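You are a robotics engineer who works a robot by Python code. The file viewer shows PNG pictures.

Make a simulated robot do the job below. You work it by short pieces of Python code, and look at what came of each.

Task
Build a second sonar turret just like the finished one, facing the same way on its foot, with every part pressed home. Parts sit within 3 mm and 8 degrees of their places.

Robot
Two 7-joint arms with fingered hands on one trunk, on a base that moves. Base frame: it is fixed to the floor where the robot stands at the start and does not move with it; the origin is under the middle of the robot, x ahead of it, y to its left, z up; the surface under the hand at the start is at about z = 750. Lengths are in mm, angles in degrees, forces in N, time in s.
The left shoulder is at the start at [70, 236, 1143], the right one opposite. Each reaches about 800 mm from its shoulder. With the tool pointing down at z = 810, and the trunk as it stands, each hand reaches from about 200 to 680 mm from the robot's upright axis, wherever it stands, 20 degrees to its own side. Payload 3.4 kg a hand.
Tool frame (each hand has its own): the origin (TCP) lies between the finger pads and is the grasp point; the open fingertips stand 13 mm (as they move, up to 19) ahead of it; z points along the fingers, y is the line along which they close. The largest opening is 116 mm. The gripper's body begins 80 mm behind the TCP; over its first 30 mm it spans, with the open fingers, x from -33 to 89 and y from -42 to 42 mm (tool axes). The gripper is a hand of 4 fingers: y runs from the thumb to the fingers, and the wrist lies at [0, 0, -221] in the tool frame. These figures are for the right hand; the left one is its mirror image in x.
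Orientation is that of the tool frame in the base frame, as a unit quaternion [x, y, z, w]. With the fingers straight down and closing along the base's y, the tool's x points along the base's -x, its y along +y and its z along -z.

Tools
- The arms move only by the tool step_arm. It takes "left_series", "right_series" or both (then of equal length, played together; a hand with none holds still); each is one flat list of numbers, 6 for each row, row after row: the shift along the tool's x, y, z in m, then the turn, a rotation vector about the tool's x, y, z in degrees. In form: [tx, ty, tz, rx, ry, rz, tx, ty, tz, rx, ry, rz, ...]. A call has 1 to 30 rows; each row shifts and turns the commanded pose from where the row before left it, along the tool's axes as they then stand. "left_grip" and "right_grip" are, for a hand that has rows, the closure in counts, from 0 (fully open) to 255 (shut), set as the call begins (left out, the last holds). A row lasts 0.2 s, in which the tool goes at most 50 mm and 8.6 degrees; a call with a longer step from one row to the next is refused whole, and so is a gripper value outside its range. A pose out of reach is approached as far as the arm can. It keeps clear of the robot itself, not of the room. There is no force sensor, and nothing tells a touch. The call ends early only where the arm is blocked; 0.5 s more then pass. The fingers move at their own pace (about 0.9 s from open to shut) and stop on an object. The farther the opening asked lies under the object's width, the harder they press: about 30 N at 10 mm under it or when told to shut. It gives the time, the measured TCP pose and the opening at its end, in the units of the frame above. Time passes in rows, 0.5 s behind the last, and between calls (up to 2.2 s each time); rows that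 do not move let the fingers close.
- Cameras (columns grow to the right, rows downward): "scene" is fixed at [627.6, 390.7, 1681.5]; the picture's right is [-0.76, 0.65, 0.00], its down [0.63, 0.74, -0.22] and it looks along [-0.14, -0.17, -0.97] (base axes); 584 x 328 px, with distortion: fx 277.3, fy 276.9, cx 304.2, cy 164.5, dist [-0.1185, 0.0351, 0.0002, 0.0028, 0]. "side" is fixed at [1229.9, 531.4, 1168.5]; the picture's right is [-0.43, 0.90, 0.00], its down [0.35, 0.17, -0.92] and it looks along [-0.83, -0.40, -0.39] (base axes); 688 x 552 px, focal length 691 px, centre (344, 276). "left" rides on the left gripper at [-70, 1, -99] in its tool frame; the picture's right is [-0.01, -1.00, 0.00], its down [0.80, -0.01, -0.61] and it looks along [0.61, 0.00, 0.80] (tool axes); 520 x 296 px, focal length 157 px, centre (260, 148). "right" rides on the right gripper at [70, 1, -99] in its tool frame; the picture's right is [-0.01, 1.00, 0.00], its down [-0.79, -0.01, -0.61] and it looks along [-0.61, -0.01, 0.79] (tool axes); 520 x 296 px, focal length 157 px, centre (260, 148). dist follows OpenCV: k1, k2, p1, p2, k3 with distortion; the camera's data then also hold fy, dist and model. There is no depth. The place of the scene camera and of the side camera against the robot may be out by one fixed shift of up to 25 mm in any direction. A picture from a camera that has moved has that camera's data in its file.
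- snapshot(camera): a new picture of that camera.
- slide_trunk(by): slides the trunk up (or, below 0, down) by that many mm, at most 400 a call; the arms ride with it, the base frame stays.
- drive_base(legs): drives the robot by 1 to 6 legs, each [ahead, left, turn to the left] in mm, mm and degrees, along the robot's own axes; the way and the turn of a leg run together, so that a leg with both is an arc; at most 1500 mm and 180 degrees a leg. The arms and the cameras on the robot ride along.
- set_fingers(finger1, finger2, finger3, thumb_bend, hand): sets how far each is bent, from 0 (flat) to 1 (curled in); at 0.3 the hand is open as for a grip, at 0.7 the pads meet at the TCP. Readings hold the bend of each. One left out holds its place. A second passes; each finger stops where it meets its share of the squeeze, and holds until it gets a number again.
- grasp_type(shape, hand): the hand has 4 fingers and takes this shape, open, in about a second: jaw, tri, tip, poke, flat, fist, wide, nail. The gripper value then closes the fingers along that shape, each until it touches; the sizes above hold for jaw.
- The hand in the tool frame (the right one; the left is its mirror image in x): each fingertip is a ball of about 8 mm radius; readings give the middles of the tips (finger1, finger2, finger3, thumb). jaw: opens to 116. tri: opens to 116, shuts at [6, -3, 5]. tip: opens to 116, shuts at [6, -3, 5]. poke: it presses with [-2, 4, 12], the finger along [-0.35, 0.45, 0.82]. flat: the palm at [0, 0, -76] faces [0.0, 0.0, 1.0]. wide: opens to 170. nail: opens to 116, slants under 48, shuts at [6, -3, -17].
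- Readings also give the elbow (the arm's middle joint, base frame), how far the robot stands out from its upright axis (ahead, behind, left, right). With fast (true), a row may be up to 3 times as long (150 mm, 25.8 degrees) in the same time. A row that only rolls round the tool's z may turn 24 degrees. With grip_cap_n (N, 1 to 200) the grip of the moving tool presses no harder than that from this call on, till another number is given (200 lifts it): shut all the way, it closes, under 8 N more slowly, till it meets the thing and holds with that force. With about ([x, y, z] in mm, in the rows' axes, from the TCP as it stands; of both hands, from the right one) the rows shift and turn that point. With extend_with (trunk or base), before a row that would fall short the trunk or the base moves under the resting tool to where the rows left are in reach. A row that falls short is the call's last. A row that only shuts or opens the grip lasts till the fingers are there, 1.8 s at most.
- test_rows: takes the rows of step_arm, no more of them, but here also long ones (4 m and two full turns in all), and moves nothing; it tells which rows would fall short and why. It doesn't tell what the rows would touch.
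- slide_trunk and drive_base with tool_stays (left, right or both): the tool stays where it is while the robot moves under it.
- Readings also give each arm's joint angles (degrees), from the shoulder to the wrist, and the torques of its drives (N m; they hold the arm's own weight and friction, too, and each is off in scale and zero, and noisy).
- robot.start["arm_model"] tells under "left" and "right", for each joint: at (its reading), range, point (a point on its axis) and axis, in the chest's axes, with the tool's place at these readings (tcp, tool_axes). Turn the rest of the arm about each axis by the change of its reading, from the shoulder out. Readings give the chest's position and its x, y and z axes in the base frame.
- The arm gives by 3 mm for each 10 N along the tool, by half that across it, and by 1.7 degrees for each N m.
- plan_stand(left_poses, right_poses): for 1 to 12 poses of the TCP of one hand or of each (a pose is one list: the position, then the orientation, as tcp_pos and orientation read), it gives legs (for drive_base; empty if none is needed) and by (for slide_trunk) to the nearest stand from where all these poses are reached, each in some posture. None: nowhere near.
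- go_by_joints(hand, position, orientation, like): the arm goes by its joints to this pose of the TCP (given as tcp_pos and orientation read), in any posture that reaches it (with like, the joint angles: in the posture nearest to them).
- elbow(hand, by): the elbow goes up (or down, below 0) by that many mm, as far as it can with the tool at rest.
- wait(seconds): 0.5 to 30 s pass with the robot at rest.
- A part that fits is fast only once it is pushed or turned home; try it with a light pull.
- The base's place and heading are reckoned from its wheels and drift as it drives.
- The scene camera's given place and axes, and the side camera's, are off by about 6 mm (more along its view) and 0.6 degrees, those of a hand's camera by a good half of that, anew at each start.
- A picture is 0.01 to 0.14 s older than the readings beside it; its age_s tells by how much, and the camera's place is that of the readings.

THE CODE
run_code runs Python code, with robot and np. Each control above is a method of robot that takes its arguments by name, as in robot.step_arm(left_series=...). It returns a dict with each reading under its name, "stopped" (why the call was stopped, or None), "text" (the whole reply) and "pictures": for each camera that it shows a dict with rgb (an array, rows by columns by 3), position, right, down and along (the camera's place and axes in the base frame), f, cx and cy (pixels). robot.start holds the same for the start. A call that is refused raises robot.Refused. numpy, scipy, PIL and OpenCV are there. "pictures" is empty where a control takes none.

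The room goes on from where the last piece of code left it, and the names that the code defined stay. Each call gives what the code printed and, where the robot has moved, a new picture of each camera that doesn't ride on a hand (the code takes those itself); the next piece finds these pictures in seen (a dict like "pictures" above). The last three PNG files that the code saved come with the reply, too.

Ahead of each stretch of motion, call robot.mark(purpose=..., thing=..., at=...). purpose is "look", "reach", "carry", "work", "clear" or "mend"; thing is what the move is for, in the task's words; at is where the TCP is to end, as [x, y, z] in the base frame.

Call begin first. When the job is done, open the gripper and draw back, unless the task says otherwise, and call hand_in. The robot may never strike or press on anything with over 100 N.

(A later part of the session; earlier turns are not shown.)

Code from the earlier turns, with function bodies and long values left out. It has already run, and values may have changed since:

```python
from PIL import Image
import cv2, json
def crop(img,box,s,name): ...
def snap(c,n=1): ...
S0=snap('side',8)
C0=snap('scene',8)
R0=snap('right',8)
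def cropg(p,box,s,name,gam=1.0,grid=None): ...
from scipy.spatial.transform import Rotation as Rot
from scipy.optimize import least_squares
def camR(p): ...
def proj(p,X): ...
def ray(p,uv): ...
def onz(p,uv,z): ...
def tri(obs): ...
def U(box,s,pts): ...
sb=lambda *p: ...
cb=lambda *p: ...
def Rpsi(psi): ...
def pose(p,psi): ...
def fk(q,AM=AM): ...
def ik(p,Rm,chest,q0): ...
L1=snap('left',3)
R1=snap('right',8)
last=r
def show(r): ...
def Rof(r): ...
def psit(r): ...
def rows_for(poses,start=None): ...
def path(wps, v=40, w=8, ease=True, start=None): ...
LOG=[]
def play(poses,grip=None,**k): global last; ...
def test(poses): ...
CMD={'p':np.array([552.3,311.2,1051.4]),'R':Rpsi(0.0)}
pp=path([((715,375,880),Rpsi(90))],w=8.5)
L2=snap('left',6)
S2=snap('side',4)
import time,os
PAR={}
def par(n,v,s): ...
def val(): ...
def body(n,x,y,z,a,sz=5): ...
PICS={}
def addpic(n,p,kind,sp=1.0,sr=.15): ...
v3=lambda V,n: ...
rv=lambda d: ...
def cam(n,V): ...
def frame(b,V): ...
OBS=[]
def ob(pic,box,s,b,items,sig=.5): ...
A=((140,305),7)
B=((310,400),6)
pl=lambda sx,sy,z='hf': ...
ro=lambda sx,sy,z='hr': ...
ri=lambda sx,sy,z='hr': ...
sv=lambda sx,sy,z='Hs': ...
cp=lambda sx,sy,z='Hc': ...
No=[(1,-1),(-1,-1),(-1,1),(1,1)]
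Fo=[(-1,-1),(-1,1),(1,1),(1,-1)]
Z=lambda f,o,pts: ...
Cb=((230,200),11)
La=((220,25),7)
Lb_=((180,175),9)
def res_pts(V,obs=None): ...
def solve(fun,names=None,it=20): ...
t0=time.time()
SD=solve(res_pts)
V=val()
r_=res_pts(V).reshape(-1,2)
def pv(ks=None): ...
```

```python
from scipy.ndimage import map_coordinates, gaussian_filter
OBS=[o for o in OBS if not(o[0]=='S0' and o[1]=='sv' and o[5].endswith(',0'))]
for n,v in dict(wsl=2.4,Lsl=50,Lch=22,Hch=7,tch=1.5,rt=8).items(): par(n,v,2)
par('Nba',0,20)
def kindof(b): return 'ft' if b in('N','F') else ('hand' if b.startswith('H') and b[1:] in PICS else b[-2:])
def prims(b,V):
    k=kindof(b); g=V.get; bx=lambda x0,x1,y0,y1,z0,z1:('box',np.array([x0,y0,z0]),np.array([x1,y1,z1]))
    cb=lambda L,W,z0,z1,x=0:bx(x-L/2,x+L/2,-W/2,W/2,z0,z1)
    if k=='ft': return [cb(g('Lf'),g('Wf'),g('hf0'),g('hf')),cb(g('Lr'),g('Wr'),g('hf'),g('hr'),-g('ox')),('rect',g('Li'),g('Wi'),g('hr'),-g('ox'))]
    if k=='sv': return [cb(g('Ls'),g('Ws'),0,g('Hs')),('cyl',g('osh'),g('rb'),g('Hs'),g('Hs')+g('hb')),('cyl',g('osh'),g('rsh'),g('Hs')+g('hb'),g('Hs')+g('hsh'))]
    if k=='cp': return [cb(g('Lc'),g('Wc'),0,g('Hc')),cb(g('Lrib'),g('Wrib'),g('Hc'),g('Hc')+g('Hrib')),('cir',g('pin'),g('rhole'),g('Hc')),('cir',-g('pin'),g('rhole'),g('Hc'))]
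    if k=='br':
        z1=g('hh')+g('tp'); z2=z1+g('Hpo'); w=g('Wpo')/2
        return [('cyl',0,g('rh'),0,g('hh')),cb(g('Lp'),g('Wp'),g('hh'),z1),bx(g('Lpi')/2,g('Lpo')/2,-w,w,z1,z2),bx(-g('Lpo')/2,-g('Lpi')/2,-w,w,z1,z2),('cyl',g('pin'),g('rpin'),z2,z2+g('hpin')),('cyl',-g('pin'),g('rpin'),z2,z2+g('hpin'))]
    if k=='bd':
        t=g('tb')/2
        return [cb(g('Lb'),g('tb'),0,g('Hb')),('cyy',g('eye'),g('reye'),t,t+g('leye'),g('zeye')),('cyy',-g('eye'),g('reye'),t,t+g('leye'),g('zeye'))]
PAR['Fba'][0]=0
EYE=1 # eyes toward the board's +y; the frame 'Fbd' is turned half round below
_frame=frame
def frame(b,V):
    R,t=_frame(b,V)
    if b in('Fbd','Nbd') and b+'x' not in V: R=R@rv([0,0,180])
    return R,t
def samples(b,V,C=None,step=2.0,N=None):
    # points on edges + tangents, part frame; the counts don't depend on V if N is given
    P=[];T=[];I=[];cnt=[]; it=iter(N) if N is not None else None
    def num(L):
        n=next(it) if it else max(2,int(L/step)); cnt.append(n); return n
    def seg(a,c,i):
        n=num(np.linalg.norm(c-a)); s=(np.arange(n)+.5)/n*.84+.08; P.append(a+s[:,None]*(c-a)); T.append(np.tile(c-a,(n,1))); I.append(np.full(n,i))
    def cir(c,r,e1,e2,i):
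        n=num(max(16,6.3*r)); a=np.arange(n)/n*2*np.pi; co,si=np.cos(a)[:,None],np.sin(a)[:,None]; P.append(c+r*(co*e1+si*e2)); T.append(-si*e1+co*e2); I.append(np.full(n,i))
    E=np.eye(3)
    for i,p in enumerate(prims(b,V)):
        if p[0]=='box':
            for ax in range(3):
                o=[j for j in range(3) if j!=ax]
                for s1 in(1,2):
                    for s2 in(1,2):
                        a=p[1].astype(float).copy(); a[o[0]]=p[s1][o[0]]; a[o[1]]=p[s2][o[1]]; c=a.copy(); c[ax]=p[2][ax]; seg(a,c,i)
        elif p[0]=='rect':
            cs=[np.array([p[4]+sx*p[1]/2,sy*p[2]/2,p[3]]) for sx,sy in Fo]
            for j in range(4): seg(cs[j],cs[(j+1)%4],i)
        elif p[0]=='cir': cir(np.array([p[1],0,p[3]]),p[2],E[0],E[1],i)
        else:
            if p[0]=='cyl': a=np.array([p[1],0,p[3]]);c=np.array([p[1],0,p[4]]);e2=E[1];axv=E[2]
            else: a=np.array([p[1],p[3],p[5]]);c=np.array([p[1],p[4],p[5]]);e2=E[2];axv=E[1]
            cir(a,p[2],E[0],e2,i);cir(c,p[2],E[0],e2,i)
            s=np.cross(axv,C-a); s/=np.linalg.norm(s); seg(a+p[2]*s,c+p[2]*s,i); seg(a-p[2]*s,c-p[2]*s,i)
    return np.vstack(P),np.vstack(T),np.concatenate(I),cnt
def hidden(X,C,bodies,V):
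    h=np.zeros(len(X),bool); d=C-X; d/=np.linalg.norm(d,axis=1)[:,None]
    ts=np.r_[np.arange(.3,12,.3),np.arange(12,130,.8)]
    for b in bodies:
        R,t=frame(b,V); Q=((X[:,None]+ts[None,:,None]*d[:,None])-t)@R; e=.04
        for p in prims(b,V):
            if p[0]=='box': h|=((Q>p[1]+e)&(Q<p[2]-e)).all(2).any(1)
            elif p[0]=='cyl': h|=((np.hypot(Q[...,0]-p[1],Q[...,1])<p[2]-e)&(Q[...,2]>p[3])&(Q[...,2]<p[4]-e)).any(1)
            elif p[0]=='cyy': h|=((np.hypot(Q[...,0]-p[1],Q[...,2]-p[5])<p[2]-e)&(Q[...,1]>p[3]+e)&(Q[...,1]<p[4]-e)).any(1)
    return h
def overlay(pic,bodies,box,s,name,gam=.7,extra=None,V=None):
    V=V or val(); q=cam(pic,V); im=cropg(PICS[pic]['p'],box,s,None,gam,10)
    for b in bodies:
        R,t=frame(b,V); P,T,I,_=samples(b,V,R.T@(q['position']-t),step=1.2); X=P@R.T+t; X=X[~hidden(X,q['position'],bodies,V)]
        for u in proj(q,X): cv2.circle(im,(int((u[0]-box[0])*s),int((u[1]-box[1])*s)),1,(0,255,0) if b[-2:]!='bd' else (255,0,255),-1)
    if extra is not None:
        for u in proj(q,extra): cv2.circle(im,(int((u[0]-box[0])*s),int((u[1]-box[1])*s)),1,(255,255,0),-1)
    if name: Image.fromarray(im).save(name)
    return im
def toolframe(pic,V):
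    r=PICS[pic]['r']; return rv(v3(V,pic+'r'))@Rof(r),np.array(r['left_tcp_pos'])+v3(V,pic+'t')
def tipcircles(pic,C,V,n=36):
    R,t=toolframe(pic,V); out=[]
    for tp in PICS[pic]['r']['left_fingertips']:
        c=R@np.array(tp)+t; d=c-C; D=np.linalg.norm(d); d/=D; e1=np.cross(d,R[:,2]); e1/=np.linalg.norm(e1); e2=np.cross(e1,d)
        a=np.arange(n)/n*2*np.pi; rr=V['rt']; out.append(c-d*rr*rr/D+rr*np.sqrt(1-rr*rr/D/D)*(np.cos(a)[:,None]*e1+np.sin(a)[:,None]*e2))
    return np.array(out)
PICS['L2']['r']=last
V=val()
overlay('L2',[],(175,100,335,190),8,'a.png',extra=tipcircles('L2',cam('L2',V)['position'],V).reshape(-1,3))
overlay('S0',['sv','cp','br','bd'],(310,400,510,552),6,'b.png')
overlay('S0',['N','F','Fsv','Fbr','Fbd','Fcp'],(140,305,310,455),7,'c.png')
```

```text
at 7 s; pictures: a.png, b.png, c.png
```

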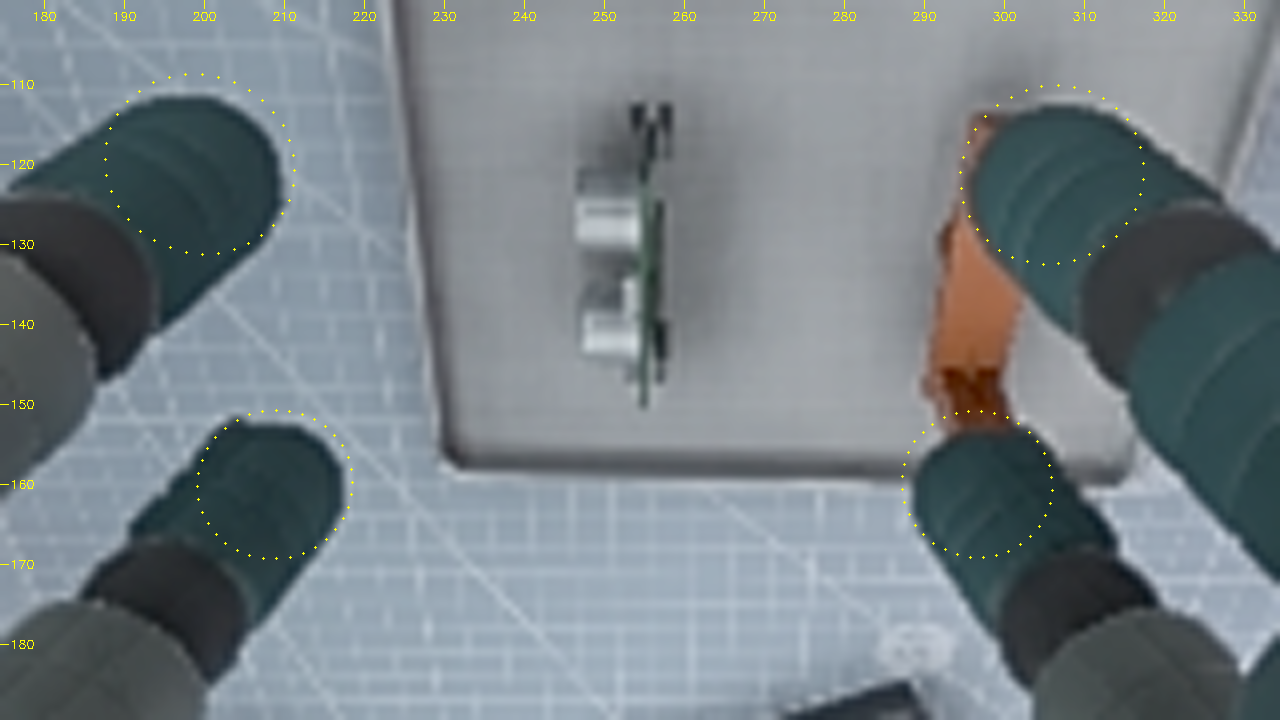

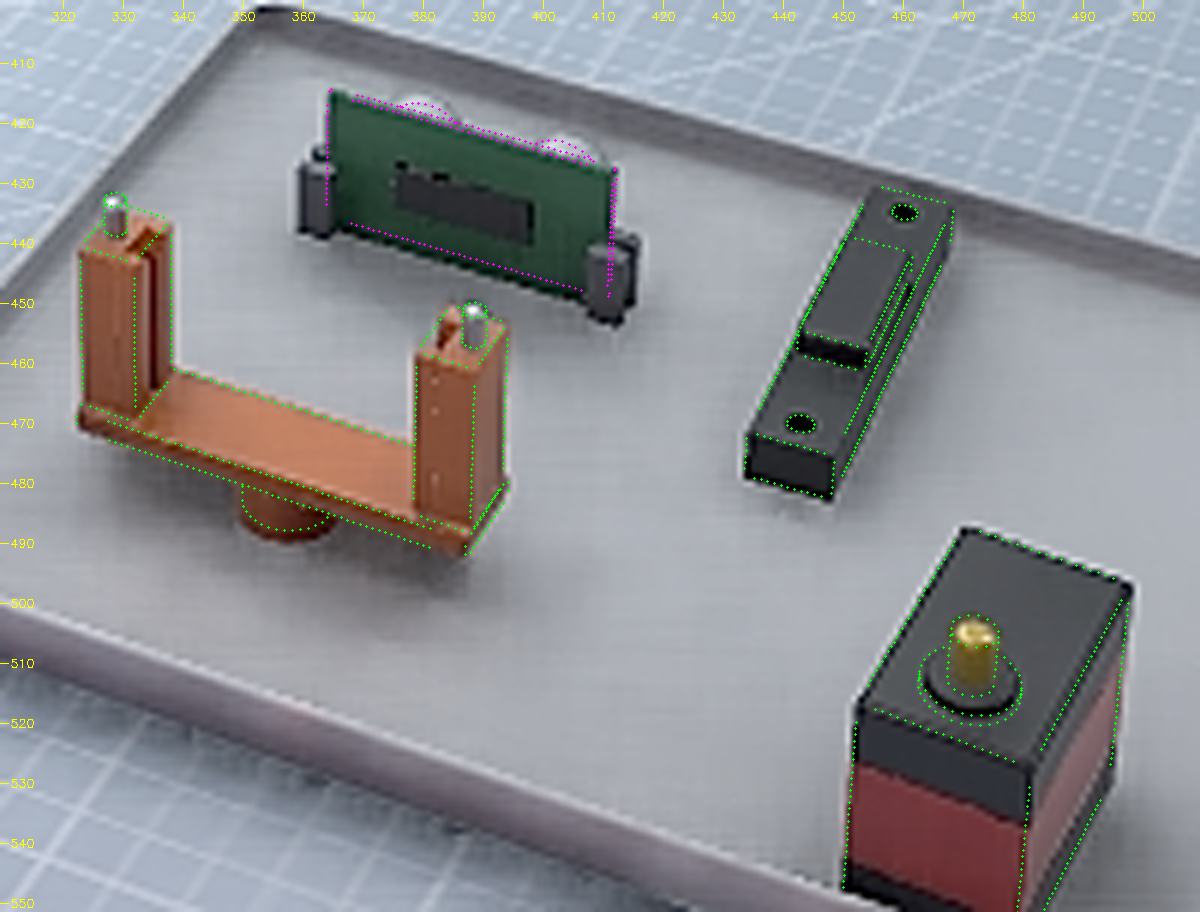

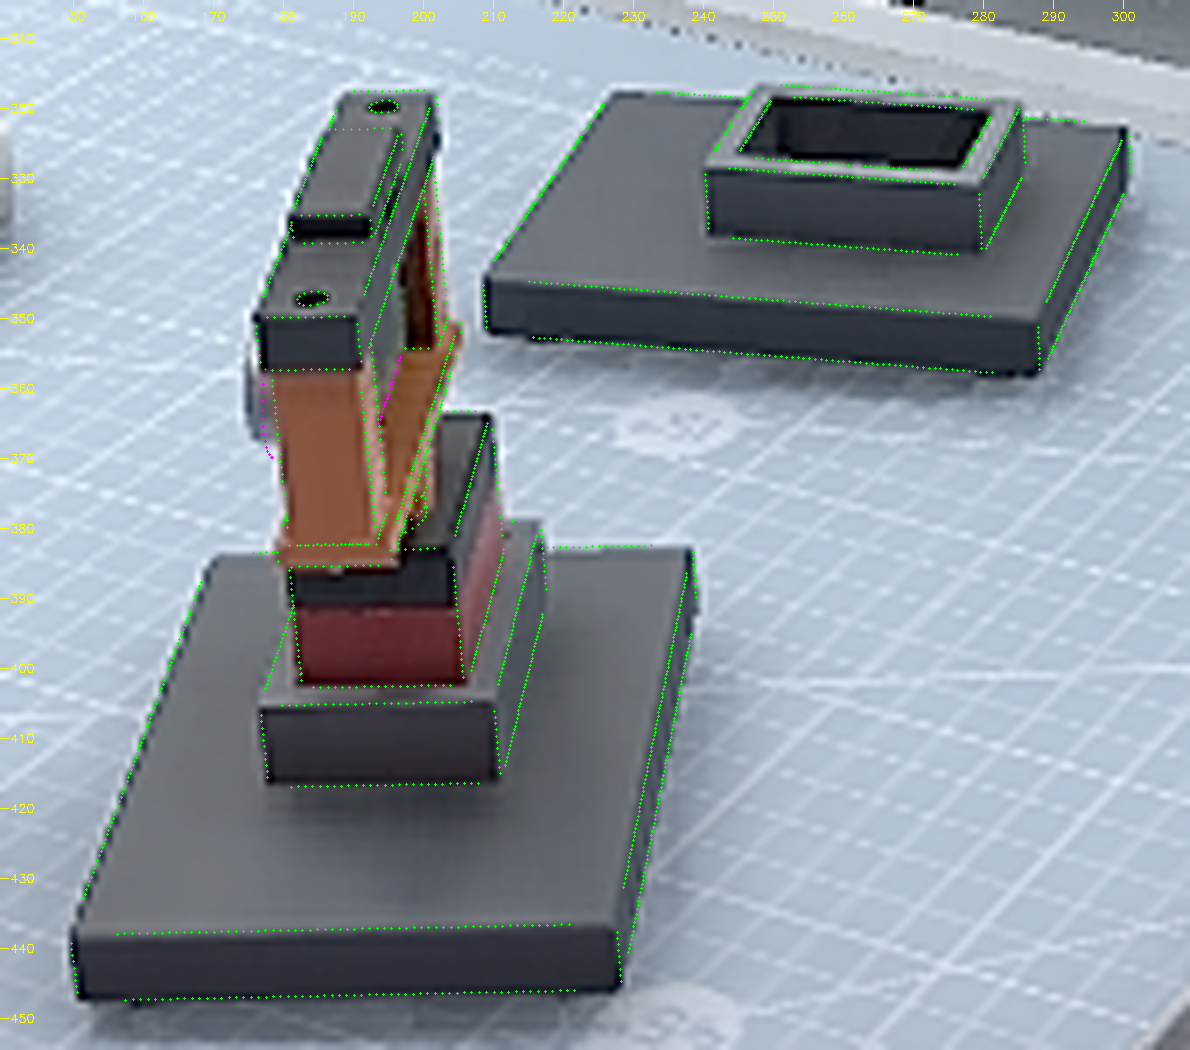

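```python
def symtips(r):
    t=np.array(r['left_fingertips']); y=np.abs(t[:,1]).mean(); z=t[:,2].mean()
    return np.stack([np.sign(t[:,0])*18.9,np.sign(t[:,1])*y,np.full(4,z)],1)
def setr(pic,r,sym=True):
    r=dict(r)
    if sym: r['left_fingertips']=symtips(r)
    PICS[pic]['r']=r
setr('L2',last)
r1=dict(robot.start); r1.update(left_tcp_pos=[553.8,311.6,1051.2],left_orientation=[0.002,1.0,-0.002,-0.001]); setr('L1',r1)
# the tool's pose is taken from the picture's own camera data (finer than the printed quaternion)
def camintool(pic):
    r=PICS[pic]['r']; p=PICS[pic]['p']; R=Rof(r); return R.T@(p['position']-np.array(r['left_tcp_pos'])),R.T@camR(p).T
for n in('L1','L2'): print(*camintool(n))
def handmask(pic):
    I=PICS[pic]
    if 'mask' not in I:
        a=cv2.GaussianBlur(I['p']['rgb'],(0,0),.7).astype(float); r_,g_,b_=a[...,0],a[...,1],a[...,2]
        m=(g_>r_*1.22+2)&(b_>r_*1.22+2)&(b_<g_*1.22)&(b_>g_*.9)&(g_<150)
        m=cv2.morphologyEx(m.astype(np.uint8),cv2.MORPH_OPEN,np.ones((3,3),np.uint8)); I['mask']=cv2.dilate(m,np.ones((5,5),np.uint8))>0
    return I['mask']
def search(pic,uv,n,rng=2.0,thr=4):
    I=PICS[pic]
    if 'f' not in I: I['f']=255*(I['p']['rgb']/255.)**.9
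    ds=np.arange(-rng-.5,rng+.51,.25); t=np.stack([-n[:,1],n[:,0]],1); prof=0
    for k in(-.7,0,.7):
        Q=uv[:,None]+ds[None,:,None]*n[:,None]+k*t[:,None]-.5
        prof=prof+np.stack([map_coordinates(I['f'][...,c],[Q[...,1],Q[...,0]],order=3,mode='nearest') for c in range(3)],-1)/3
    g=np.linalg.norm(prof[:,4:]-prof[:,:-4],axis=-1)/1.732; d=ds[2:-2]
    j=(g*np.exp(-.5*(d/rng)**2)).argmax(1); ar=np.arange(len(j))
    for _ in range(3):
        jj=np.clip(j,1,len(d)-2); j=np.where(g[ar,jj+1]>g[ar,j],jj+1,np.where(g[ar,jj-1]>g[ar,j],jj-1,j))
    ok=(j>0)&(j<len(d)-1)&(g[ar,j]>thr); j=np.clip(j,1,len(d)-2); a,b,c=g[ar,j-1],g[ar,j],g[ar,j+1]
    off=d[j]+.25*np.clip(.5*(a-c)/np.minimum(a-2*b+c,-1e-6),-.5,.5)
    return off,ok,b
EDG={}
def measure(pic,bodies,occl=(),rng=2.0,excl=(),mask=True,sig=.6):
    V=val(); q=cam(pic,V); H,W=PICS[pic]['p']['rgb'].shape[:2]; allb=list(bodies)+list(occl); tmp=[]
    for b in bodies:
        R,t=frame(b,V); C=R.T@(q['position']-t); step=max(1.0,1.8*np.linalg.norm(C)/q['f']); P,T,I,cnt=samples(b,V,C,step); X=P@R.T+t
        uv=proj(q,X); tv=proj(q,X+.05*(T/np.linalg.norm(T,axis=1)[:,None])@R.T)-uv; fs=np.linalg.norm(tv,axis=1)/.05*np.linalg.norm(C)/q['f']; tv/=np.linalg.norm(tv,axis=1)[:,None]; n=np.stack([-tv[:,1],tv[:,0]],1)
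        ok=~hidden(X,q['position'],allb,V)&(uv[:,0]>3)&(uv[:,0]<W-3)&(uv[:,1]>3)&(uv[:,1]<H-3)&(fs>.25)
        tmp.append((b,cnt,uv,n,ok,fs))
    AU=np.vstack([a[2][a[4]] for a in tmp]); AN=np.vstack([a[3][a[4]] for a in tmp])
    for b,cnt,uv,n,ok,fs in tmp:
        if mask:
            ii=np.clip(uv.astype(int),0,[W-1,H-1]); ok=ok&~handmask(pic)[ii[:,1],ii[:,0]]
        for x0,y0,x1,y1 in excl: ok=ok&~((uv[:,0]>x0)&(uv[:,0]<x1)&(uv[:,1]>y0)&(uv[:,1]<y1))
        idx=np.where(ok)[0]
        if len(idx)==0: EDG.pop((pic,b),None); continue
        uv,n,fs=uv[idx],n[idx],fs[idx]; D=AU[None]-uv[:,None]; dn=np.abs((D*n[:,None]).sum(-1)); dt=np.abs(D[...,0]*n[:,None,1]-D[...,1]*n[:,None,0])
        near=((dn>.35)&(dn<1.8)&(dt<1.2)&(np.abs(n@AN.T)>.9)).any(1)
        off,good,g=search(pic,uv,n,rng); w=np.clip(g/20,.3,1)*np.sqrt(fs.clip(0,1))*np.where(near,.35,1)/sig
        EDG[(pic,b)]=dict(cnt=cnt,idx=idx[good],n=n[good],uv=(uv+off[:,None]*n)[good],w=w[good])
def measure_tips(pic,which=(0,1,2,3),rng=3.0,sig=1.0):
    V=val(); q=cam(pic,V); X=tipcircles(pic,q['position'],V); uv=proj(q,X.reshape(-1,3)).reshape(4,-1,2); c=uv.mean(1,keepdims=True); n=uv-c; n/=np.linalg.norm(n,axis=2,keepdims=True)
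    sgn=np.sign(c[:,:,0].mean()-c[:,:,0]); ang=np.degrees(np.arctan2(-n[...,1],n[...,0]*sgn)); ok=(ang>-35)&(ang<85)
    for i in range(4):
        if i not in which: ok[i]=False
    idx=np.where(ok.ravel())[0]; uv=uv.reshape(-1,2)[idx]; n=n.reshape(-1,2)[idx]; off,good,g=search(pic,uv,n,rng,thr=12)
    EDG[(pic,'tips')]=dict(idx=idx[good],n=n[good],uv=(uv+off[:,None]*n)[good],w=np.full(good.sum(),1/sig))
def res_edges(V,keys=None,raw=False):
    cs={};out=[]
    for (pic,b) in (keys or EDG):
        e=EDG[(pic,b)]
        if pic not in cs: cs[pic]=cam(pic,V)
        q=cs[pic]
        if b=='tips': X=tipcircles(pic,q['position'],V).reshape(-1,3)[e['idx']]
        else:
            R,t=frame(b,V); X=samp_c(b,V,R.T@(q['position']-t),e)@R.T+t
        out.append(((proj(q,X)-e['uv'])*e['n']).sum(1)*(1 if raw else e['w']))
    return np.concatenate(out)
def samp_c(b,V,C,e):
    key=repr([[np.round(x,9).tolist() if not isinstance(x,str) else x for x in p] for p in prims(b,V)])
    if e.get('key0')==key: return e['P0']
    P=samples(b,V,e.setdefault('C',C),N=e['cnt'])[0][e['idx']]
    if 'key0' not in e: e['key0']=key; e['P0']=P
    return P
for k,v in dict(hh=8.3,rh=7.3,rb=6,Hb=25.5,leye=12,zeye=12.5,rt=7.5,zbr=37).items(): PAR[k][0]=v
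PAR['bdz'][0]-=1.4
VIS={'S0':['N','F','Fsv','Fbr','Fcp','Fbd','sv','cp','br','bd'],'C0':['N','F','sv','cp'],'R0':['N','F'],'R1':['F','Fcp','sv','cp','br'],'L1':['N'],'L2':['N','F','Fsv','Fbr','Fcp','sv','cp','br','bd']}
OCC={'C0':['Fsv','Fbr','Fcp'],'R0':['Fsv','Fbr','Fcp'],'R1':['Fsv','Fbr','Fbd'],'L2':['Fbd']}
EXC={'S0':[(358,422,367,441),(406,437,417,455),(445,544,470,552)],'L2':[(180,180,195,205)]}
def remeasure(pics,rng=2.0):
    for p in pics:
        measure(p,VIS[p],OCC.get(p,()),rng,EXC.get(p,()))
        if p in TIPS: measure_tips(p,TIPS[p],rng+1)
TIPS={'L1':(0,1,2,3),'L2':(0,1,2,3)}
t0=time.time()
remeasure(VIS); print(time.time()-t0,sum(len(e['w']) for e in EDG.values()))
SD=solve(lambda V:np.r_[res_edges(V),res_pts(V)*.5],it=4); print(time.time()-t0); pv()
```

```text
[-70.7    0.28 -99.74] [[-0.01  0.79  0.61]
 [-1.   -0.01 -0.  ]
 [ 0.   -0.61  0.79]]
[ -70.66   -0.38 -100.  ] [[-0.01  0.79  0.61]
 [-1.   -0.   -0.01]
 [-0.   -0.61  0.79]]
12.475279569625854 4255
75.4995174407959
Lf 99.8±0.4; Wf 75.5±0.3; hf 13.1±0.5; hf0 1.9±0.5; Lr 49.6±0.3; Wr 33.1±0.2; Li 40.9±0.4; Wi 24.9±0.4; hr 27.0±0.5; ox 10.1±0.1; Ls 39.5±0.2; Ws 24.0±0.1; Hs 35.2±0.3; osh 9.9±0.2; hb 1.8±0.3; rb 6.1±0.1; hsh 9.0±0.2; rsh 2.5±0.1; Lc 68.2±0.4; Wc 14.1±0.1; Hc 8.7±0.2; Lrib 26.3±0.3; Wrib 11.5±0.2; Hrib 4.3±0.2; pin 29.2±0.2; rhole 2.0±0.1; hh 10.3±0.3; rh 7.9±0.2; Lp 64.8±0.4; Wp 15.7±0.2; tp 1.7±0.2; Wpo 11.7±0.2; Lpo 64.1±0.3; Lpi 45.3±0.3; Hpo 29.6±0.2; hpin 5.3±0.3; rpin 1.3±0.1; Lb 50.2±0.5; Hb 26.9±0.3; tb 0.6±0.4; eye 12.4±0.2; reye 7.0±0.2; leye 12.6±0.3; zeye 14.1±0.3; zt 751.3±1.5; ztray 754.3±1.4; zsv 14.1±0.6; zbr 36.7±0.4; Nx 586.0±1.1; Ny 83.9±1.4; Na -73.1±0.2; Fx 756.0±1.0; Fy 119.4±1.3; Fa 27.4±0.2; svx 803.6±1.0; svy 426.3±0.9; sva -4.2±0.2; cpx 710.3±0.8; cpy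 379.2±0.8; cpa 1.4±0.2; brx 780.0±0.9; bry 313.7±0.9; bra 88.5±0.3; bdx 713.2±0.9; bdy 315.1±0.9; bdz -1.0±0.3; bda 89.0±0.5; Fba 0.2±0.2; siderx -0.0±0.1; sidety 4.8±4.5; sidery -0.1±0.1; sidetz 0.5±4.8; siderz 0.1±0.1; scenerx -0.2±0.4; scenery 0.1±0.3; scenetz -4.9±4.3; scenerz 0.3±0.2; lefttx 3.7±0.3; leftrx -0.3±0.1; leftty -5.2±0.3; leftry 0.4±0.1; lefttz 2.4±0.6; leftrz -0.1±0.1; righttx 0.3±2.0; rightrx -0.1±0.2; rightty 0.7±1.7; rightry -0.2±0.2; righttz -0.2±1.7; rightrz -0.0±0.2; comz 4.2±4.6; R0tx -1.5±1.9; R0rx 0.0±0.2; R0ty 0.5±2.0; R0ry -0.1±0.2; R0tz 1.7±1.9; R0rz -0.1±0.2; R1tx 0.2±0.9; R1rx -0.0±0.1; R1ty -0.0±0.9; R1ry 0.0±0.1; R1tz -0.1±0.9; R1rz -0.0±0.1; L1tx -0.6±0.8; L1rx -0.2±0.1; L1ty 0.2±0.8; L1ry 0.1±0.1; L1tz -1.0±0.9; L1rz 0.2±0.1; L2tx 0.4±0.8; L2rx 0.1±0.1; L2ty -0.2±0.9; L2ry 0.2±0.1; L2tz 0.7±0.8; L2rz -0.1±0.1; wsl 2.4±2.0; Lsl 50.0±2.0; Lch 22.0±2.0; Hch 7.0±2.0; tch 1.5±2.0; rt 7.4±0.2
at 7 s; pictures: none, as the robot has not moved
```

```python
robot.mark(purpose="reach",thing="servo",at=[803.6,426.3,786])
pp=path([((804.6,427.8,822),Rpsi(175.8))],w=8.5); test(pp)
r=play(pp,grip=160)
L3=snap('left',6); S3=snap('side',4); r3=r
cropg(L3,(130,40,390,240),4,'a.png',.8,20)
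cropg(S3,(400,400,560,552),6,'b.png',.7,10)
print(L3['position'])
```

```text
12 every row is in reach
left fingertips at the last pose, as now bent (base frame): [[782.0, 389.0, 816.0], [820.0, 386.0, 816.0], [826.0, 461.0, 816.0], [788.0, 465.0, 816.0]]
t 10.0 stop None pos [804.2, 424.5, 820.3] psi/tilt [175.53  -0.13  -0.34] open 42.7 bend [0.55, 0.55, 0.55, 0.55]
  tips [[-18.9, 29.8, 4.8], [19.6, 29.0, 4.8], [18.3, -30.3, 4.4], [-18.8, -29.9, 4.9]]
  q [57.7, 41.5, -43.1, 52.4, -122.9, 93.0, 85.9] tau [11.11, 4.06, 3.3, 1.87, -0.07, 0.13, -0.07] chest [234.8, 2.0, 1143.8]
  meas-cmd [-0.4 -3.3 -1.7] [-0.34  0.13 -0.27]
[735.1 431.4 922.2]
at 10 s; pictures: scene, side, a.png, b.png
```

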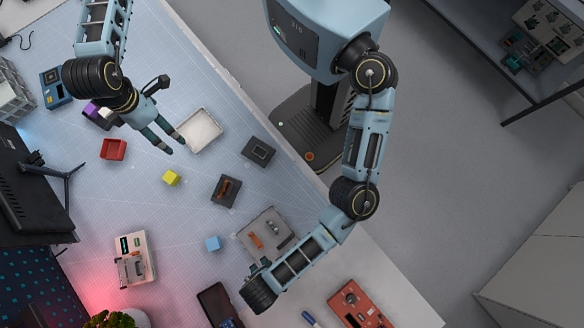

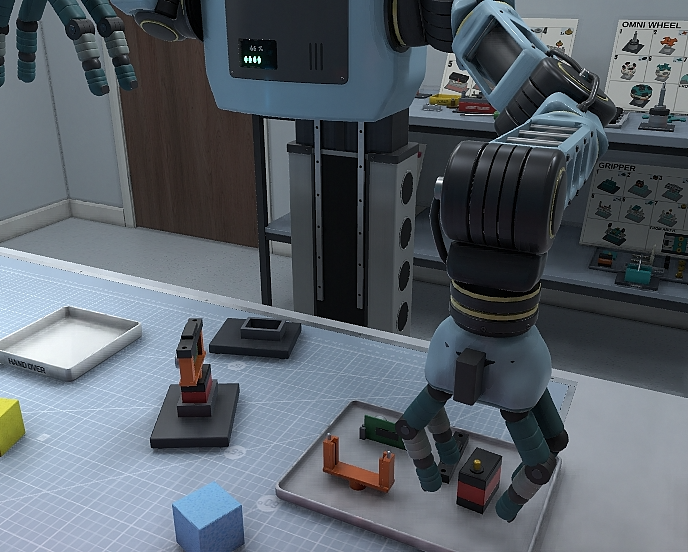

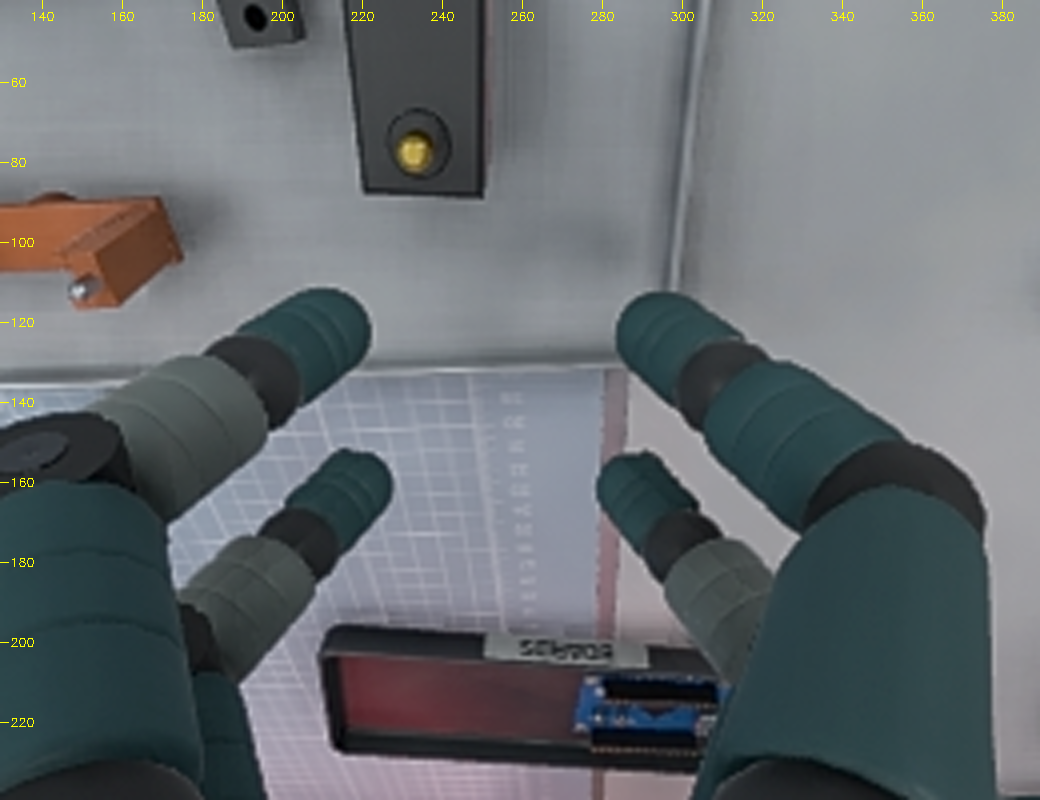

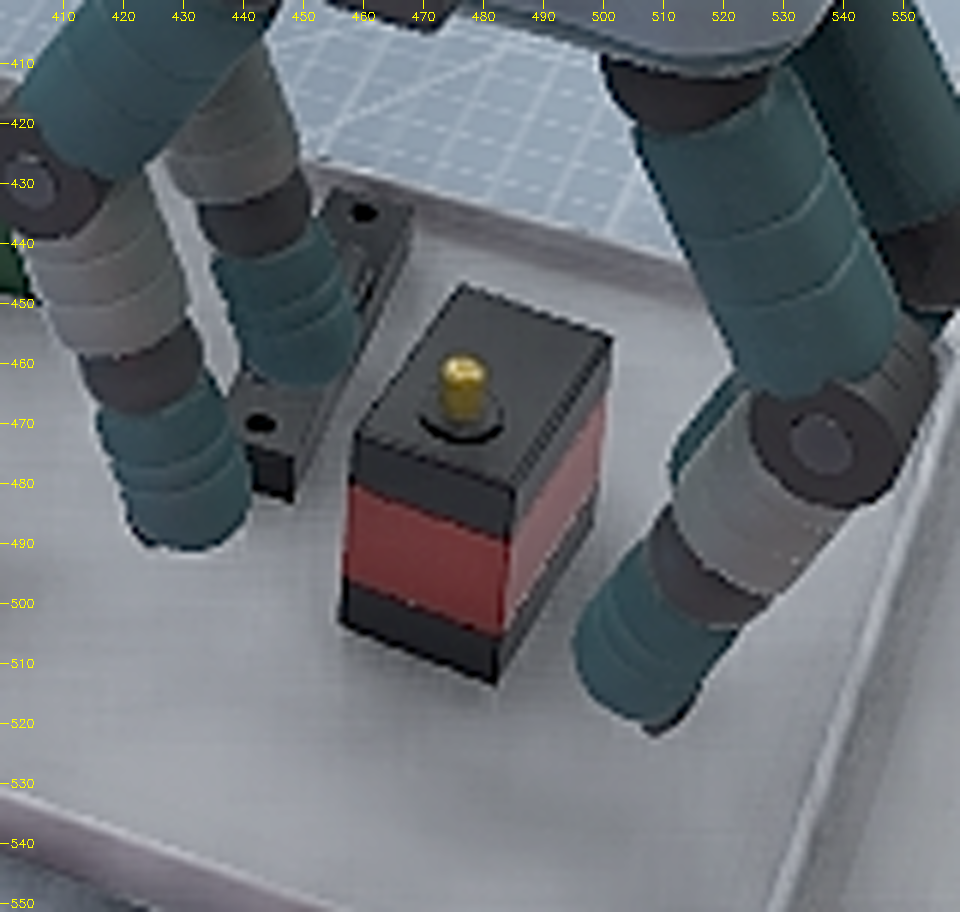

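```python
d=np.abs(S3['rgb'].astype(int)-S0['rgb'].astype(int)).max(2)
cropg(np.repeat(np.clip(d*4,0,255).astype(np.uint8)[...,None],3,2),(0,280,688,552),2,'a.png')
cropg(L3,(60,0,330,135),5,'b.png',.7,10)
Sb=((400,400),6)
print(onz(cam('S0',val()),U(*Sb,[(463,368)])[0],798.5))
print(onz(cam('S0',val()),U(*Sb,[(464,284)])[0],789.5),onz(cam('S0',val()),U(*Sb,[(356,431)])[0],789.5))
def camtool(p,r): R=Rof(r); return R.T@(p['position']-np.array(r['left_tcp_pos']))
print(camtool(L3,r3))
```

```text
[759.22 414.02 798.5 ]
[728.28 406.28 789.5 ] [767.74 401.65 789.5 ]
[ -69.61   -0.87 -101.78]
at 10 s; pictures: a.png, b.png
```

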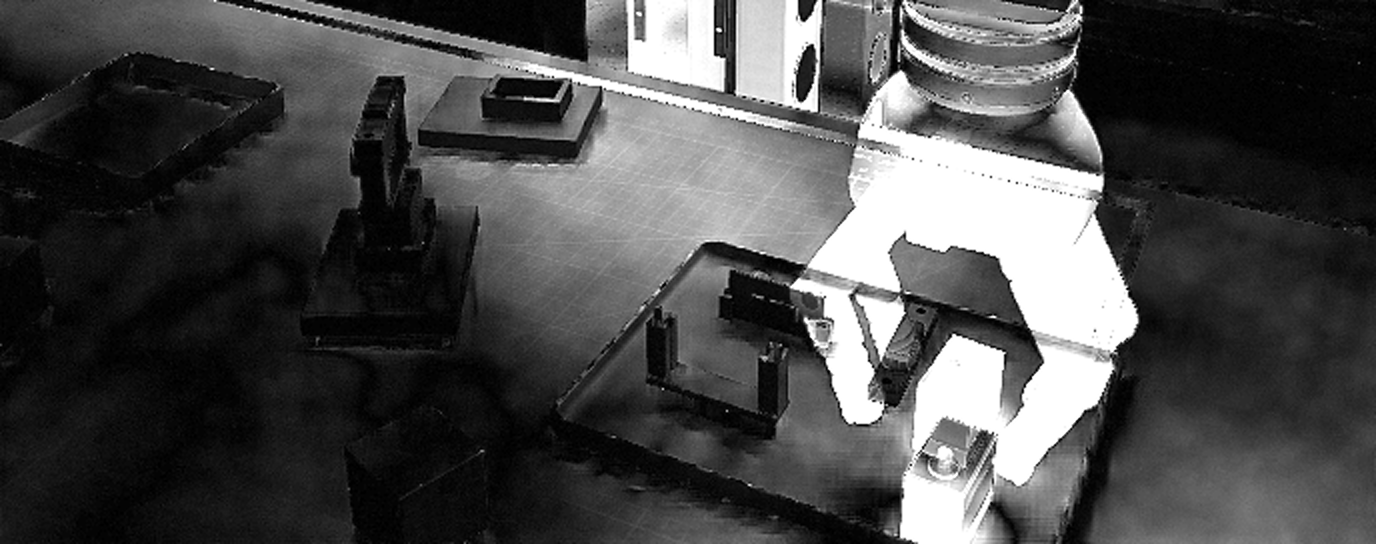

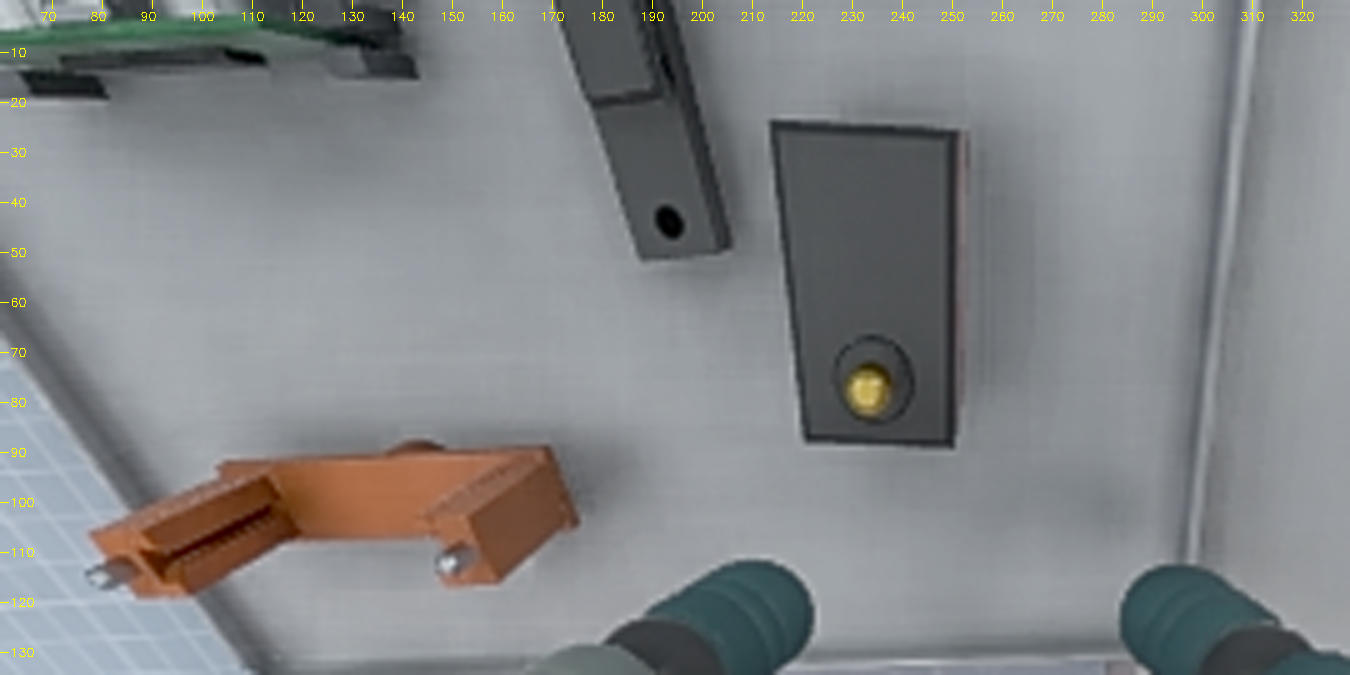

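```python
HE_t=np.array([-70.4,0.3,-100.2])
M=np.array([[-0.0088,-1,0.0],[0.7935,-0.0075,-0.6086],[0.6085,-0.0048,0.7935]]).T; u,s_,vt=np.linalg.svd(M); HE_R=u@vt
def addleft(n,p,r,sym=True,sp=.8,sr=.15):
    Rc=camR(p).T@HE_R.T; tc=p['position']-Rc@HE_t; Rr=Rof(r); tr=np.array(r['left_tcp_pos'])
    R=Rot.from_matrix([Rc,Rr]).mean().as_matrix(); t=(tc+tr)/2
    print(n,'cam-implied minus reading',tc-tr,np.degrees(Rot.from_matrix(Rc@Rr.T).as_rotvec()))
    q=dict(p); Mq=R@HE_R; q.update(position=t+R@HE_t,right=Mq[:,0],down=Mq[:,1],along=Mq[:,2])
    addpic(n,q,'left',sp,sr); setr(n,r,sym); PICS[n]['T']=(R,t)
def toolframe(pic,V):
    R,t=PICS[pic]['T']; c=PICS[pic]['p']['position']; D=rv(v3(V,pic+'r')); return D@R,c+v3(V,pic+'t')+D@(t-c)
addleft('L1',L1,r1); addleft('L2',L2,PICS['L2']['r']); addleft('L3',L3,r3); addpic('S3',S3,'side')
body('2sv',749.2,415,0,-6.5,1e-4)
_frame2=frame
def frame(b,V):
    if b in HELD:
        R,t=toolframe(HELD[b][0],V); n=HELD[b][1]; return R@np.diag([1.,-1,-1])@rv([V[n+'rx'],V[n+'ry'],0])@rv([0,0,V[n+'a']]),t+R@np.diag([1.,-1,-1])@v3(V,n)
    if b[0]=='2': return rv([V[b+'rx'],V[b+'ry'],0])@rv([0,0,V[b+'a']]),v3(V,b)+[0,0,V['ztray']]
    return _frame2(b,V)
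HELD={}
ob('S3',*Sb,'2sv',Z(sv,Fo,[(464,284),(612,336),(514,488),(356,431)])+[(sv(1,-1,0),(339,622)),(sv(1,1,0),(497,687))])
ob('L3',(60,0),5,'2sv',Z(sv,Fo,[(770,120),(956,130),(953,448),(805,441)]))
ob('L3',(60,0),5,'cp',[('pin,0,Hc',(669,222)),(cp(1,-1),(640,260))]); ob('L3',(60,0),5,'br',[('pin,0,hh+tp+Hpo+hpin',(449,563)),('-pin,0,hh+tp+Hpo+hpin',(97,577))])
pp_=lambda n:[n+a+i for a in 'tr' for i in 'xyz']
bp_=lambda n:[n+i for i in('x','y','z','a','rx','ry')]
solve(res_pts,pp_('L1')+pp_('L2')+pp_('L3')+bp_('2sv'),5)
VIS.update(L3=['2sv','cp','br'],S3=['2sv']); TIPS['L3']=(0,1,2,3); PAR['tb'][0]=1.6; PAR['tb'][2]=.2; PAR['tp'][:]=[2.8,2.8,.3]
remeasure(VIS)
t0=time.time(); SD=solve(lambda V:np.r_[res_edges(V),res_pts(V)*.5],it=4); print(time.time()-t0); pv()
V=val(); print('tool',toolframe('L3',V)[1],'cmd',CMD['p'])
overlay('L3',VIS['L3'],(60,0,330,175),5,'a.png',extra=tipcircles('L3',cam('L3',V)['position'],V).reshape(-1,3));
overlay('S3',VIS['S3'],(400,400,560,552),6,'b.png',extra=tipcircles('L3',cam('S3',V)['position'],V).reshape(-1,3));
```

```text
L1 cam-implied minus reading [ 0.53  0.17 -0.62] [ 0.16 -0.13  0.07]
L2 cam-implied minus reading [ 1.16  0.42 -0.32] [ 0.09 -0.26  0.03]
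L3 cam-implied minus reading [0.62 1.32 1.38] [0.06 0.16 0.08]
72.52283763885498
Lf 99.9±0.4; Wf 75.5±0.3; hf 13.0±0.5; hf0 1.9±0.5; Lr 49.5±0.3; Wr 33.0±0.2; Li 40.9±0.4; Wi 24.6±0.4; hr 27.0±0.5; ox 10.0±0.1; Ls 39.9±0.2; Ws 24.0±0.1; Hs 35.0±0.2; osh 10.0±0.1; hb 1.8±0.2; rb 6.0±0.1; hsh 9.0±0.2; rsh 2.3±0.1; Lc 68.3±0.3; Wc 14.1±0.1; Hc 8.5±0.1; Lrib 26.4±0.3; Wrib 11.6±0.2; Hrib 4.5±0.2; pin 29.1±0.1; rhole 2.1±0.1; hh 10.8±0.2; rh 7.9±0.1; Lp 65.2±0.4; Wp 15.8±0.1; tp 1.1±0.1; Wpo 11.7±0.1; Lpo 64.3±0.3; Lpi 45.5±0.2; Hpo 29.8±0.2; hpin 4.6±0.2; rpin 1.2±0.1; Lb 50.0±0.5; Hb 26.7±0.3; tb 1.4±0.2; eye 12.5±0.2; reye 7.0±0.2; leye 12.2±0.3; zeye 14.0±0.3; zt 749.9±1.2; ztray 752.9±1.1; zsv 14.4±0.6; zbr 36.5±0.3; Nx 586.6±1.0; Ny 84.4±1.4; Na -73.1±0.2; Fx 756.6±0.8; Fy 120.0±1.3; Fa 27.4±0.2; svx 803.4±0.7; svy 426.9±0.6; sva -4.1±0.2; cpx 710.2±0.6; cpy 379.8±0.6; cpa 1.5±0.2; brx 780.1±0.6; bry 314.2±0.7; bra 88.8±0.2; bdx 713.3±0.6; bdy 315.7±0.7; bdz -1.0±0.3; bda 89.2±0.5; Fba 0.2±0.2; sidetx -2.8±4.9; siderx -0.0±0.1; sidety 4.2±4.5; sidery -0.1±0.1; sidetz -0.3±4.8; siderz 0.0±0.1; scenerx -0.2±0.4; scenery -0.0±0.3; scenetz -3.8±4.3; scenerz 0.2±0.2; lefttx 4.2±0.3; leftrx -0.1±0.1; leftty -5.7±0.3; leftry 0.4±0.1; lefttz 2.8±0.5; leftrz -0.1±0.1; righttx 0.1±1.9; rightrx 0.1±0.2; rightty 1.5±1.7; rightry -0.1±0.2; righttz 1.8±1.7; rightrz -0.1±0.2; comz 2.0±4.5; R0tx -1.5±1.9; R0rx 0.1±0.2; R0ty 0.6±2.0; R0ry -0.1±0.2; R0tz 1.4±1.9; R0rz -0.1±0.2; R1tx 0.4±0.9; R1rx -0.0±0.1; R1ty -0.1±0.9; R1ry 0.0±0.1; R1tz -0.2±0.9; R1rz 0.0±0.1; L1tx -0.1±0.7; L1rx 0.1±0.1; L1ty -0.4±0.7; L1ry 0.0±0.1; L1tz -0.6±0.7; L1rz -0.0±0.1; L2tx 0.0±0.6; L2rx 0.0±0.1; L2ty 0.1±0.6; L2ry 0.1±0.1; L2tz -0.1±0.6; L2rz 0.1±0.1; wsl 2.4±2.0; Lsl 50.0±2.0; Lch 22.0±2.0; Hch 7.0±2.0; tch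 1.5±2.0; rt 7.7±0.1; L3tx -0.1±0.6; L3rx 0.2±0.1; L3ty 0.3±0.6; L3ry 0.0±0.1; L3tz 0.7±0.6; L3rz -0.1±0.1; 2svx 749.2±0.6; 2svy 415.9±0.6; 2sva -5.9±0.2
tool [804.35 425.74 821.69] cmd [804.6 427.8 822. ]
at 10 s; pictures: a.png, b.png
```

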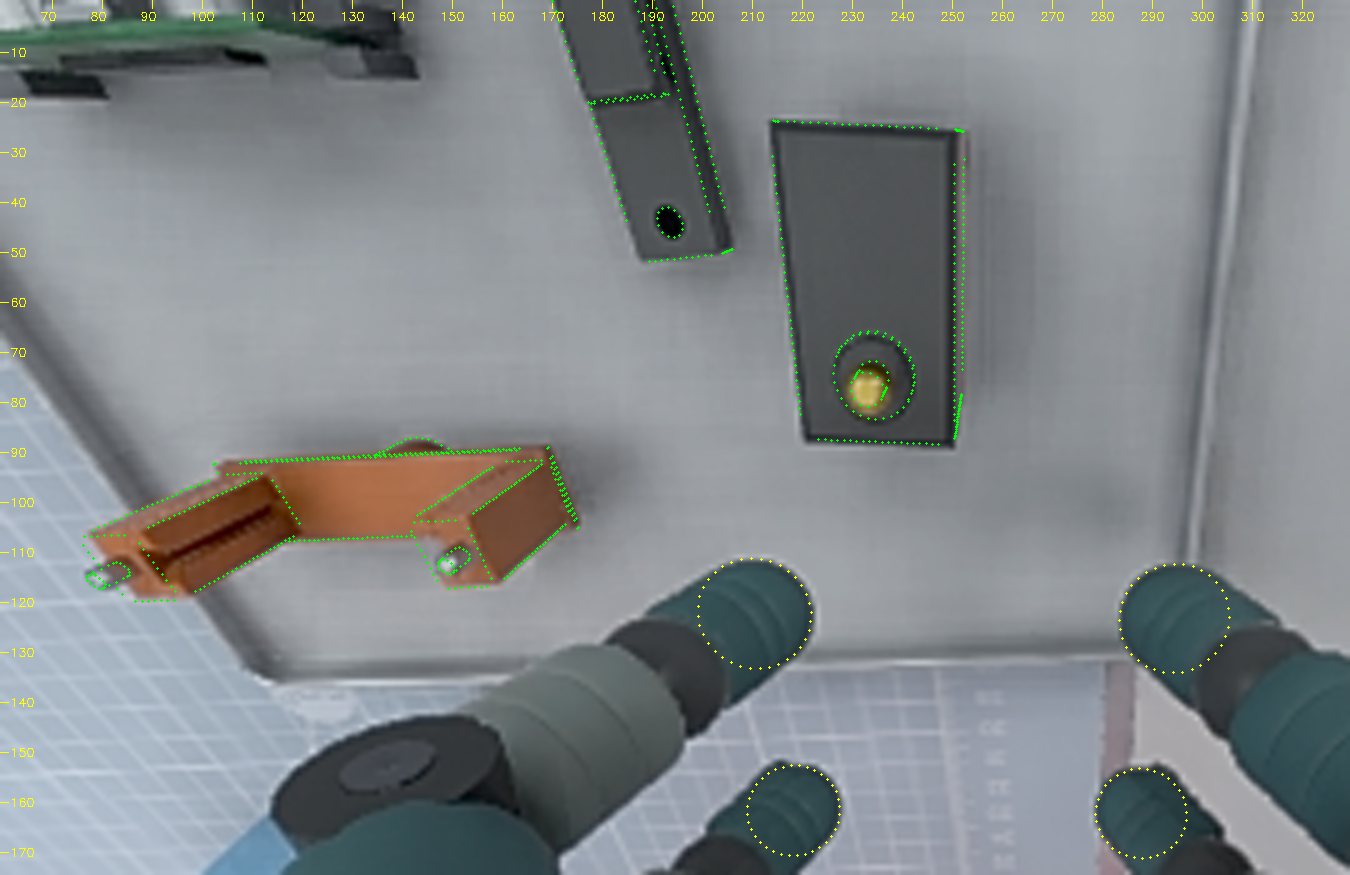

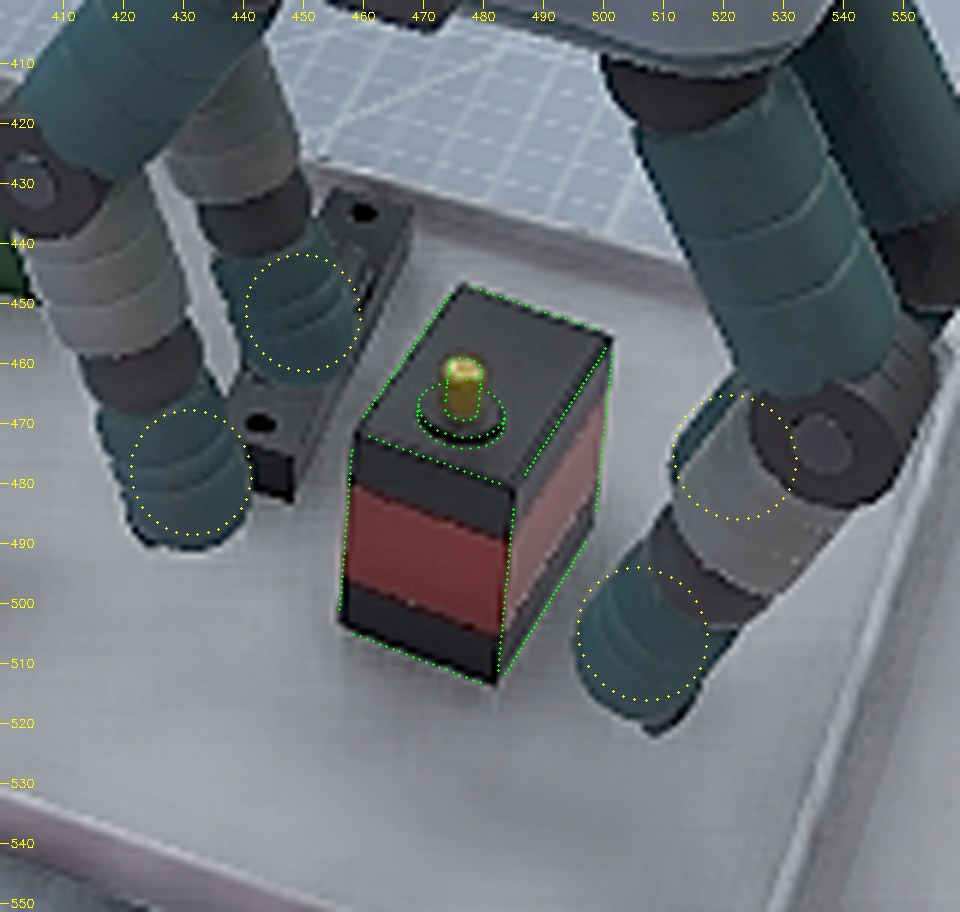

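```python
def measure_tips2(pic,hp,arcs,rng=3.5,sig=1.0):
    # arcs: {tip index:(a0,a1)} picture angles, 0 = right, 90 = up
    V=val(); q=cam(pic,V); X=tipcircles(hp,q['position'],V); uv=proj(q,X.reshape(-1,3)).reshape(4,-1,2); c=uv.mean(1,keepdims=True); n=uv-c; n/=np.linalg.norm(n,axis=2,keepdims=True)
    ang=np.degrees(np.arctan2(-n[...,1],n[...,0])); ok=np.zeros(ang.shape,bool)
    for i,(a0,a1) in arcs.items(): ok[i]=((ang[i]-a0)%360)<((a1-a0)%360)
    idx=np.where(ok.ravel())[0]; uv=uv.reshape(-1,2)[idx]; n=n.reshape(-1,2)[idx]; off,good,g=search(pic,uv,n,rng,thr=12)
    EDG[(pic,'tips:'+hp)]=dict(idx=idx[good],n=n[good],uv=(uv+off[:,None]*n)[good],w=np.full(good.sum(),1/sig)); return np.round(off[good],1)
def res_edges(V,keys=None,raw=False):
    cs={};out=[]
    for (pic,b) in (keys or EDG):
        e=EDG[(pic,b)]
        if pic not in cs: cs[pic]=cam(pic,V)
        q=cs[pic]
        if b.startswith('tips'): X=tipcircles(b[5:] or pic,q['position'],V).reshape(-1,3)[e['idx']]
        else:
            R,t=frame(b,V); X=samp_c(b,V,R.T@(q['position']-t),e)@R.T+t
        out.append(((proj(q,X)-e['uv'])*e['n']).sum(1)*(1 if raw else e['w']))
    return np.concatenate(out)
addpic('S2',S2,'side'); V=val()
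for s_,h in(('S3','L3'),('S2','L2')):
    print(proj(cam(s_,V),tipcircles(h,cam(s_,V)['position'],V).mean(1)))
print(measure_tips2('S3','L3',{0:(250,350),1:(255,10),2:(150,265)}))
print(measure_tips2('S2','L2',{0:(170,10),1:(160,265)}))
SD=solve(lambda V:np.r_[res_edges(V),res_pts(V)*.5],it=4)
pv(['zt','ztray','Hs','2svx','2svy','2sva','Nx','Ny','Na','rt']+pp_('left')+pp_('L3')+pp_('L2'))
V=val(); print('tool',toolframe('L3',V)[1],'cmd',CMD['p']); print(toolframe('L2',V)[1],LOG[0][0])
for k in EDG:
    if k[1].startswith('tips'): e=res_edges(V,[k],True); print(k,e.mean().round(2),e.std().round(2))
overlay('S2',[],(385,280,510,400),7,'a.png',extra=tipcircles('L2',cam('S2',V)['position'],V).reshape(-1,3));
```

```text
[[450.49 452.14]
 [431.84 478.69]
 [507.07 505.65]
 [522.45 476.22]]
[[484.01 334.02]
 [444.38 325.92]
 [415.91 363.18]
 [459.2  373.18]]
[ 2.5  2.6  2.2  2.9  2.3  2.2  2.4  3.   3.   2.9  2.6  2.4  2.   1.8  1.2  1.   0.2  0.1  0.1  0.1  0.4  1.4  1.4  2.   2.5  2.9  3.   3.3 -0.5]
[ 0.5  0.5  0.5  0.3  0.4  0.5  0.5  0.4  0.6  0.5  0.6  0.2  0.1 -0.  -0.1 -0.2 -0.2 -0.3 -0.3  0.4 -0.1 -0.1 -0.1 -0.1 -0.   0.1  0.1  0.3  0.2 -0.1]
zt 751.2±0.8; ztray 754.5±0.7; Hs 34.8±0.2; 2svx 748.9±0.6; 2svy 415.9±0.6; 2sva -5.9±0.2; Nx 587.4±0.9; Ny 86.0±1.0; Na -73.0±0.2; rt 7.7±0.1; lefttx 4.3±0.3; leftty -5.4±0.3; lefttz 2.6±0.3; leftrx -0.0±0.1; leftry 0.3±0.1; leftrz -0.2±0.1; L3tx 0.1±0.6; L3ty 0.5±0.6; L3tz 0.4±0.6; L3rx 0.1±0.1; L3ry 0.1±0.1; L3rz -0.1±0.1; L2tx -0.2±0.6; L2ty -0.2±0.6; L2tz 0.3±0.5; L2rx 0.0±0.1; L2ry -0.0±0.1; L2rz 0.1±0.1
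tool [804.46 425.65 821.31] cmd [804.6 427.8 822. ]
[713.91 372.68 878.99] [715. 375. 880.]
('L1', 'tips') 0.06 0.58
('L2', 'tips') 0.32 0.44
('L3', 'tips') -0.24 0.23
('S3', 'tips:L3') -0.62 0.54
('S2', 'tips:L2') 0.22 0.32
at 10 s; pictures: a.png
```

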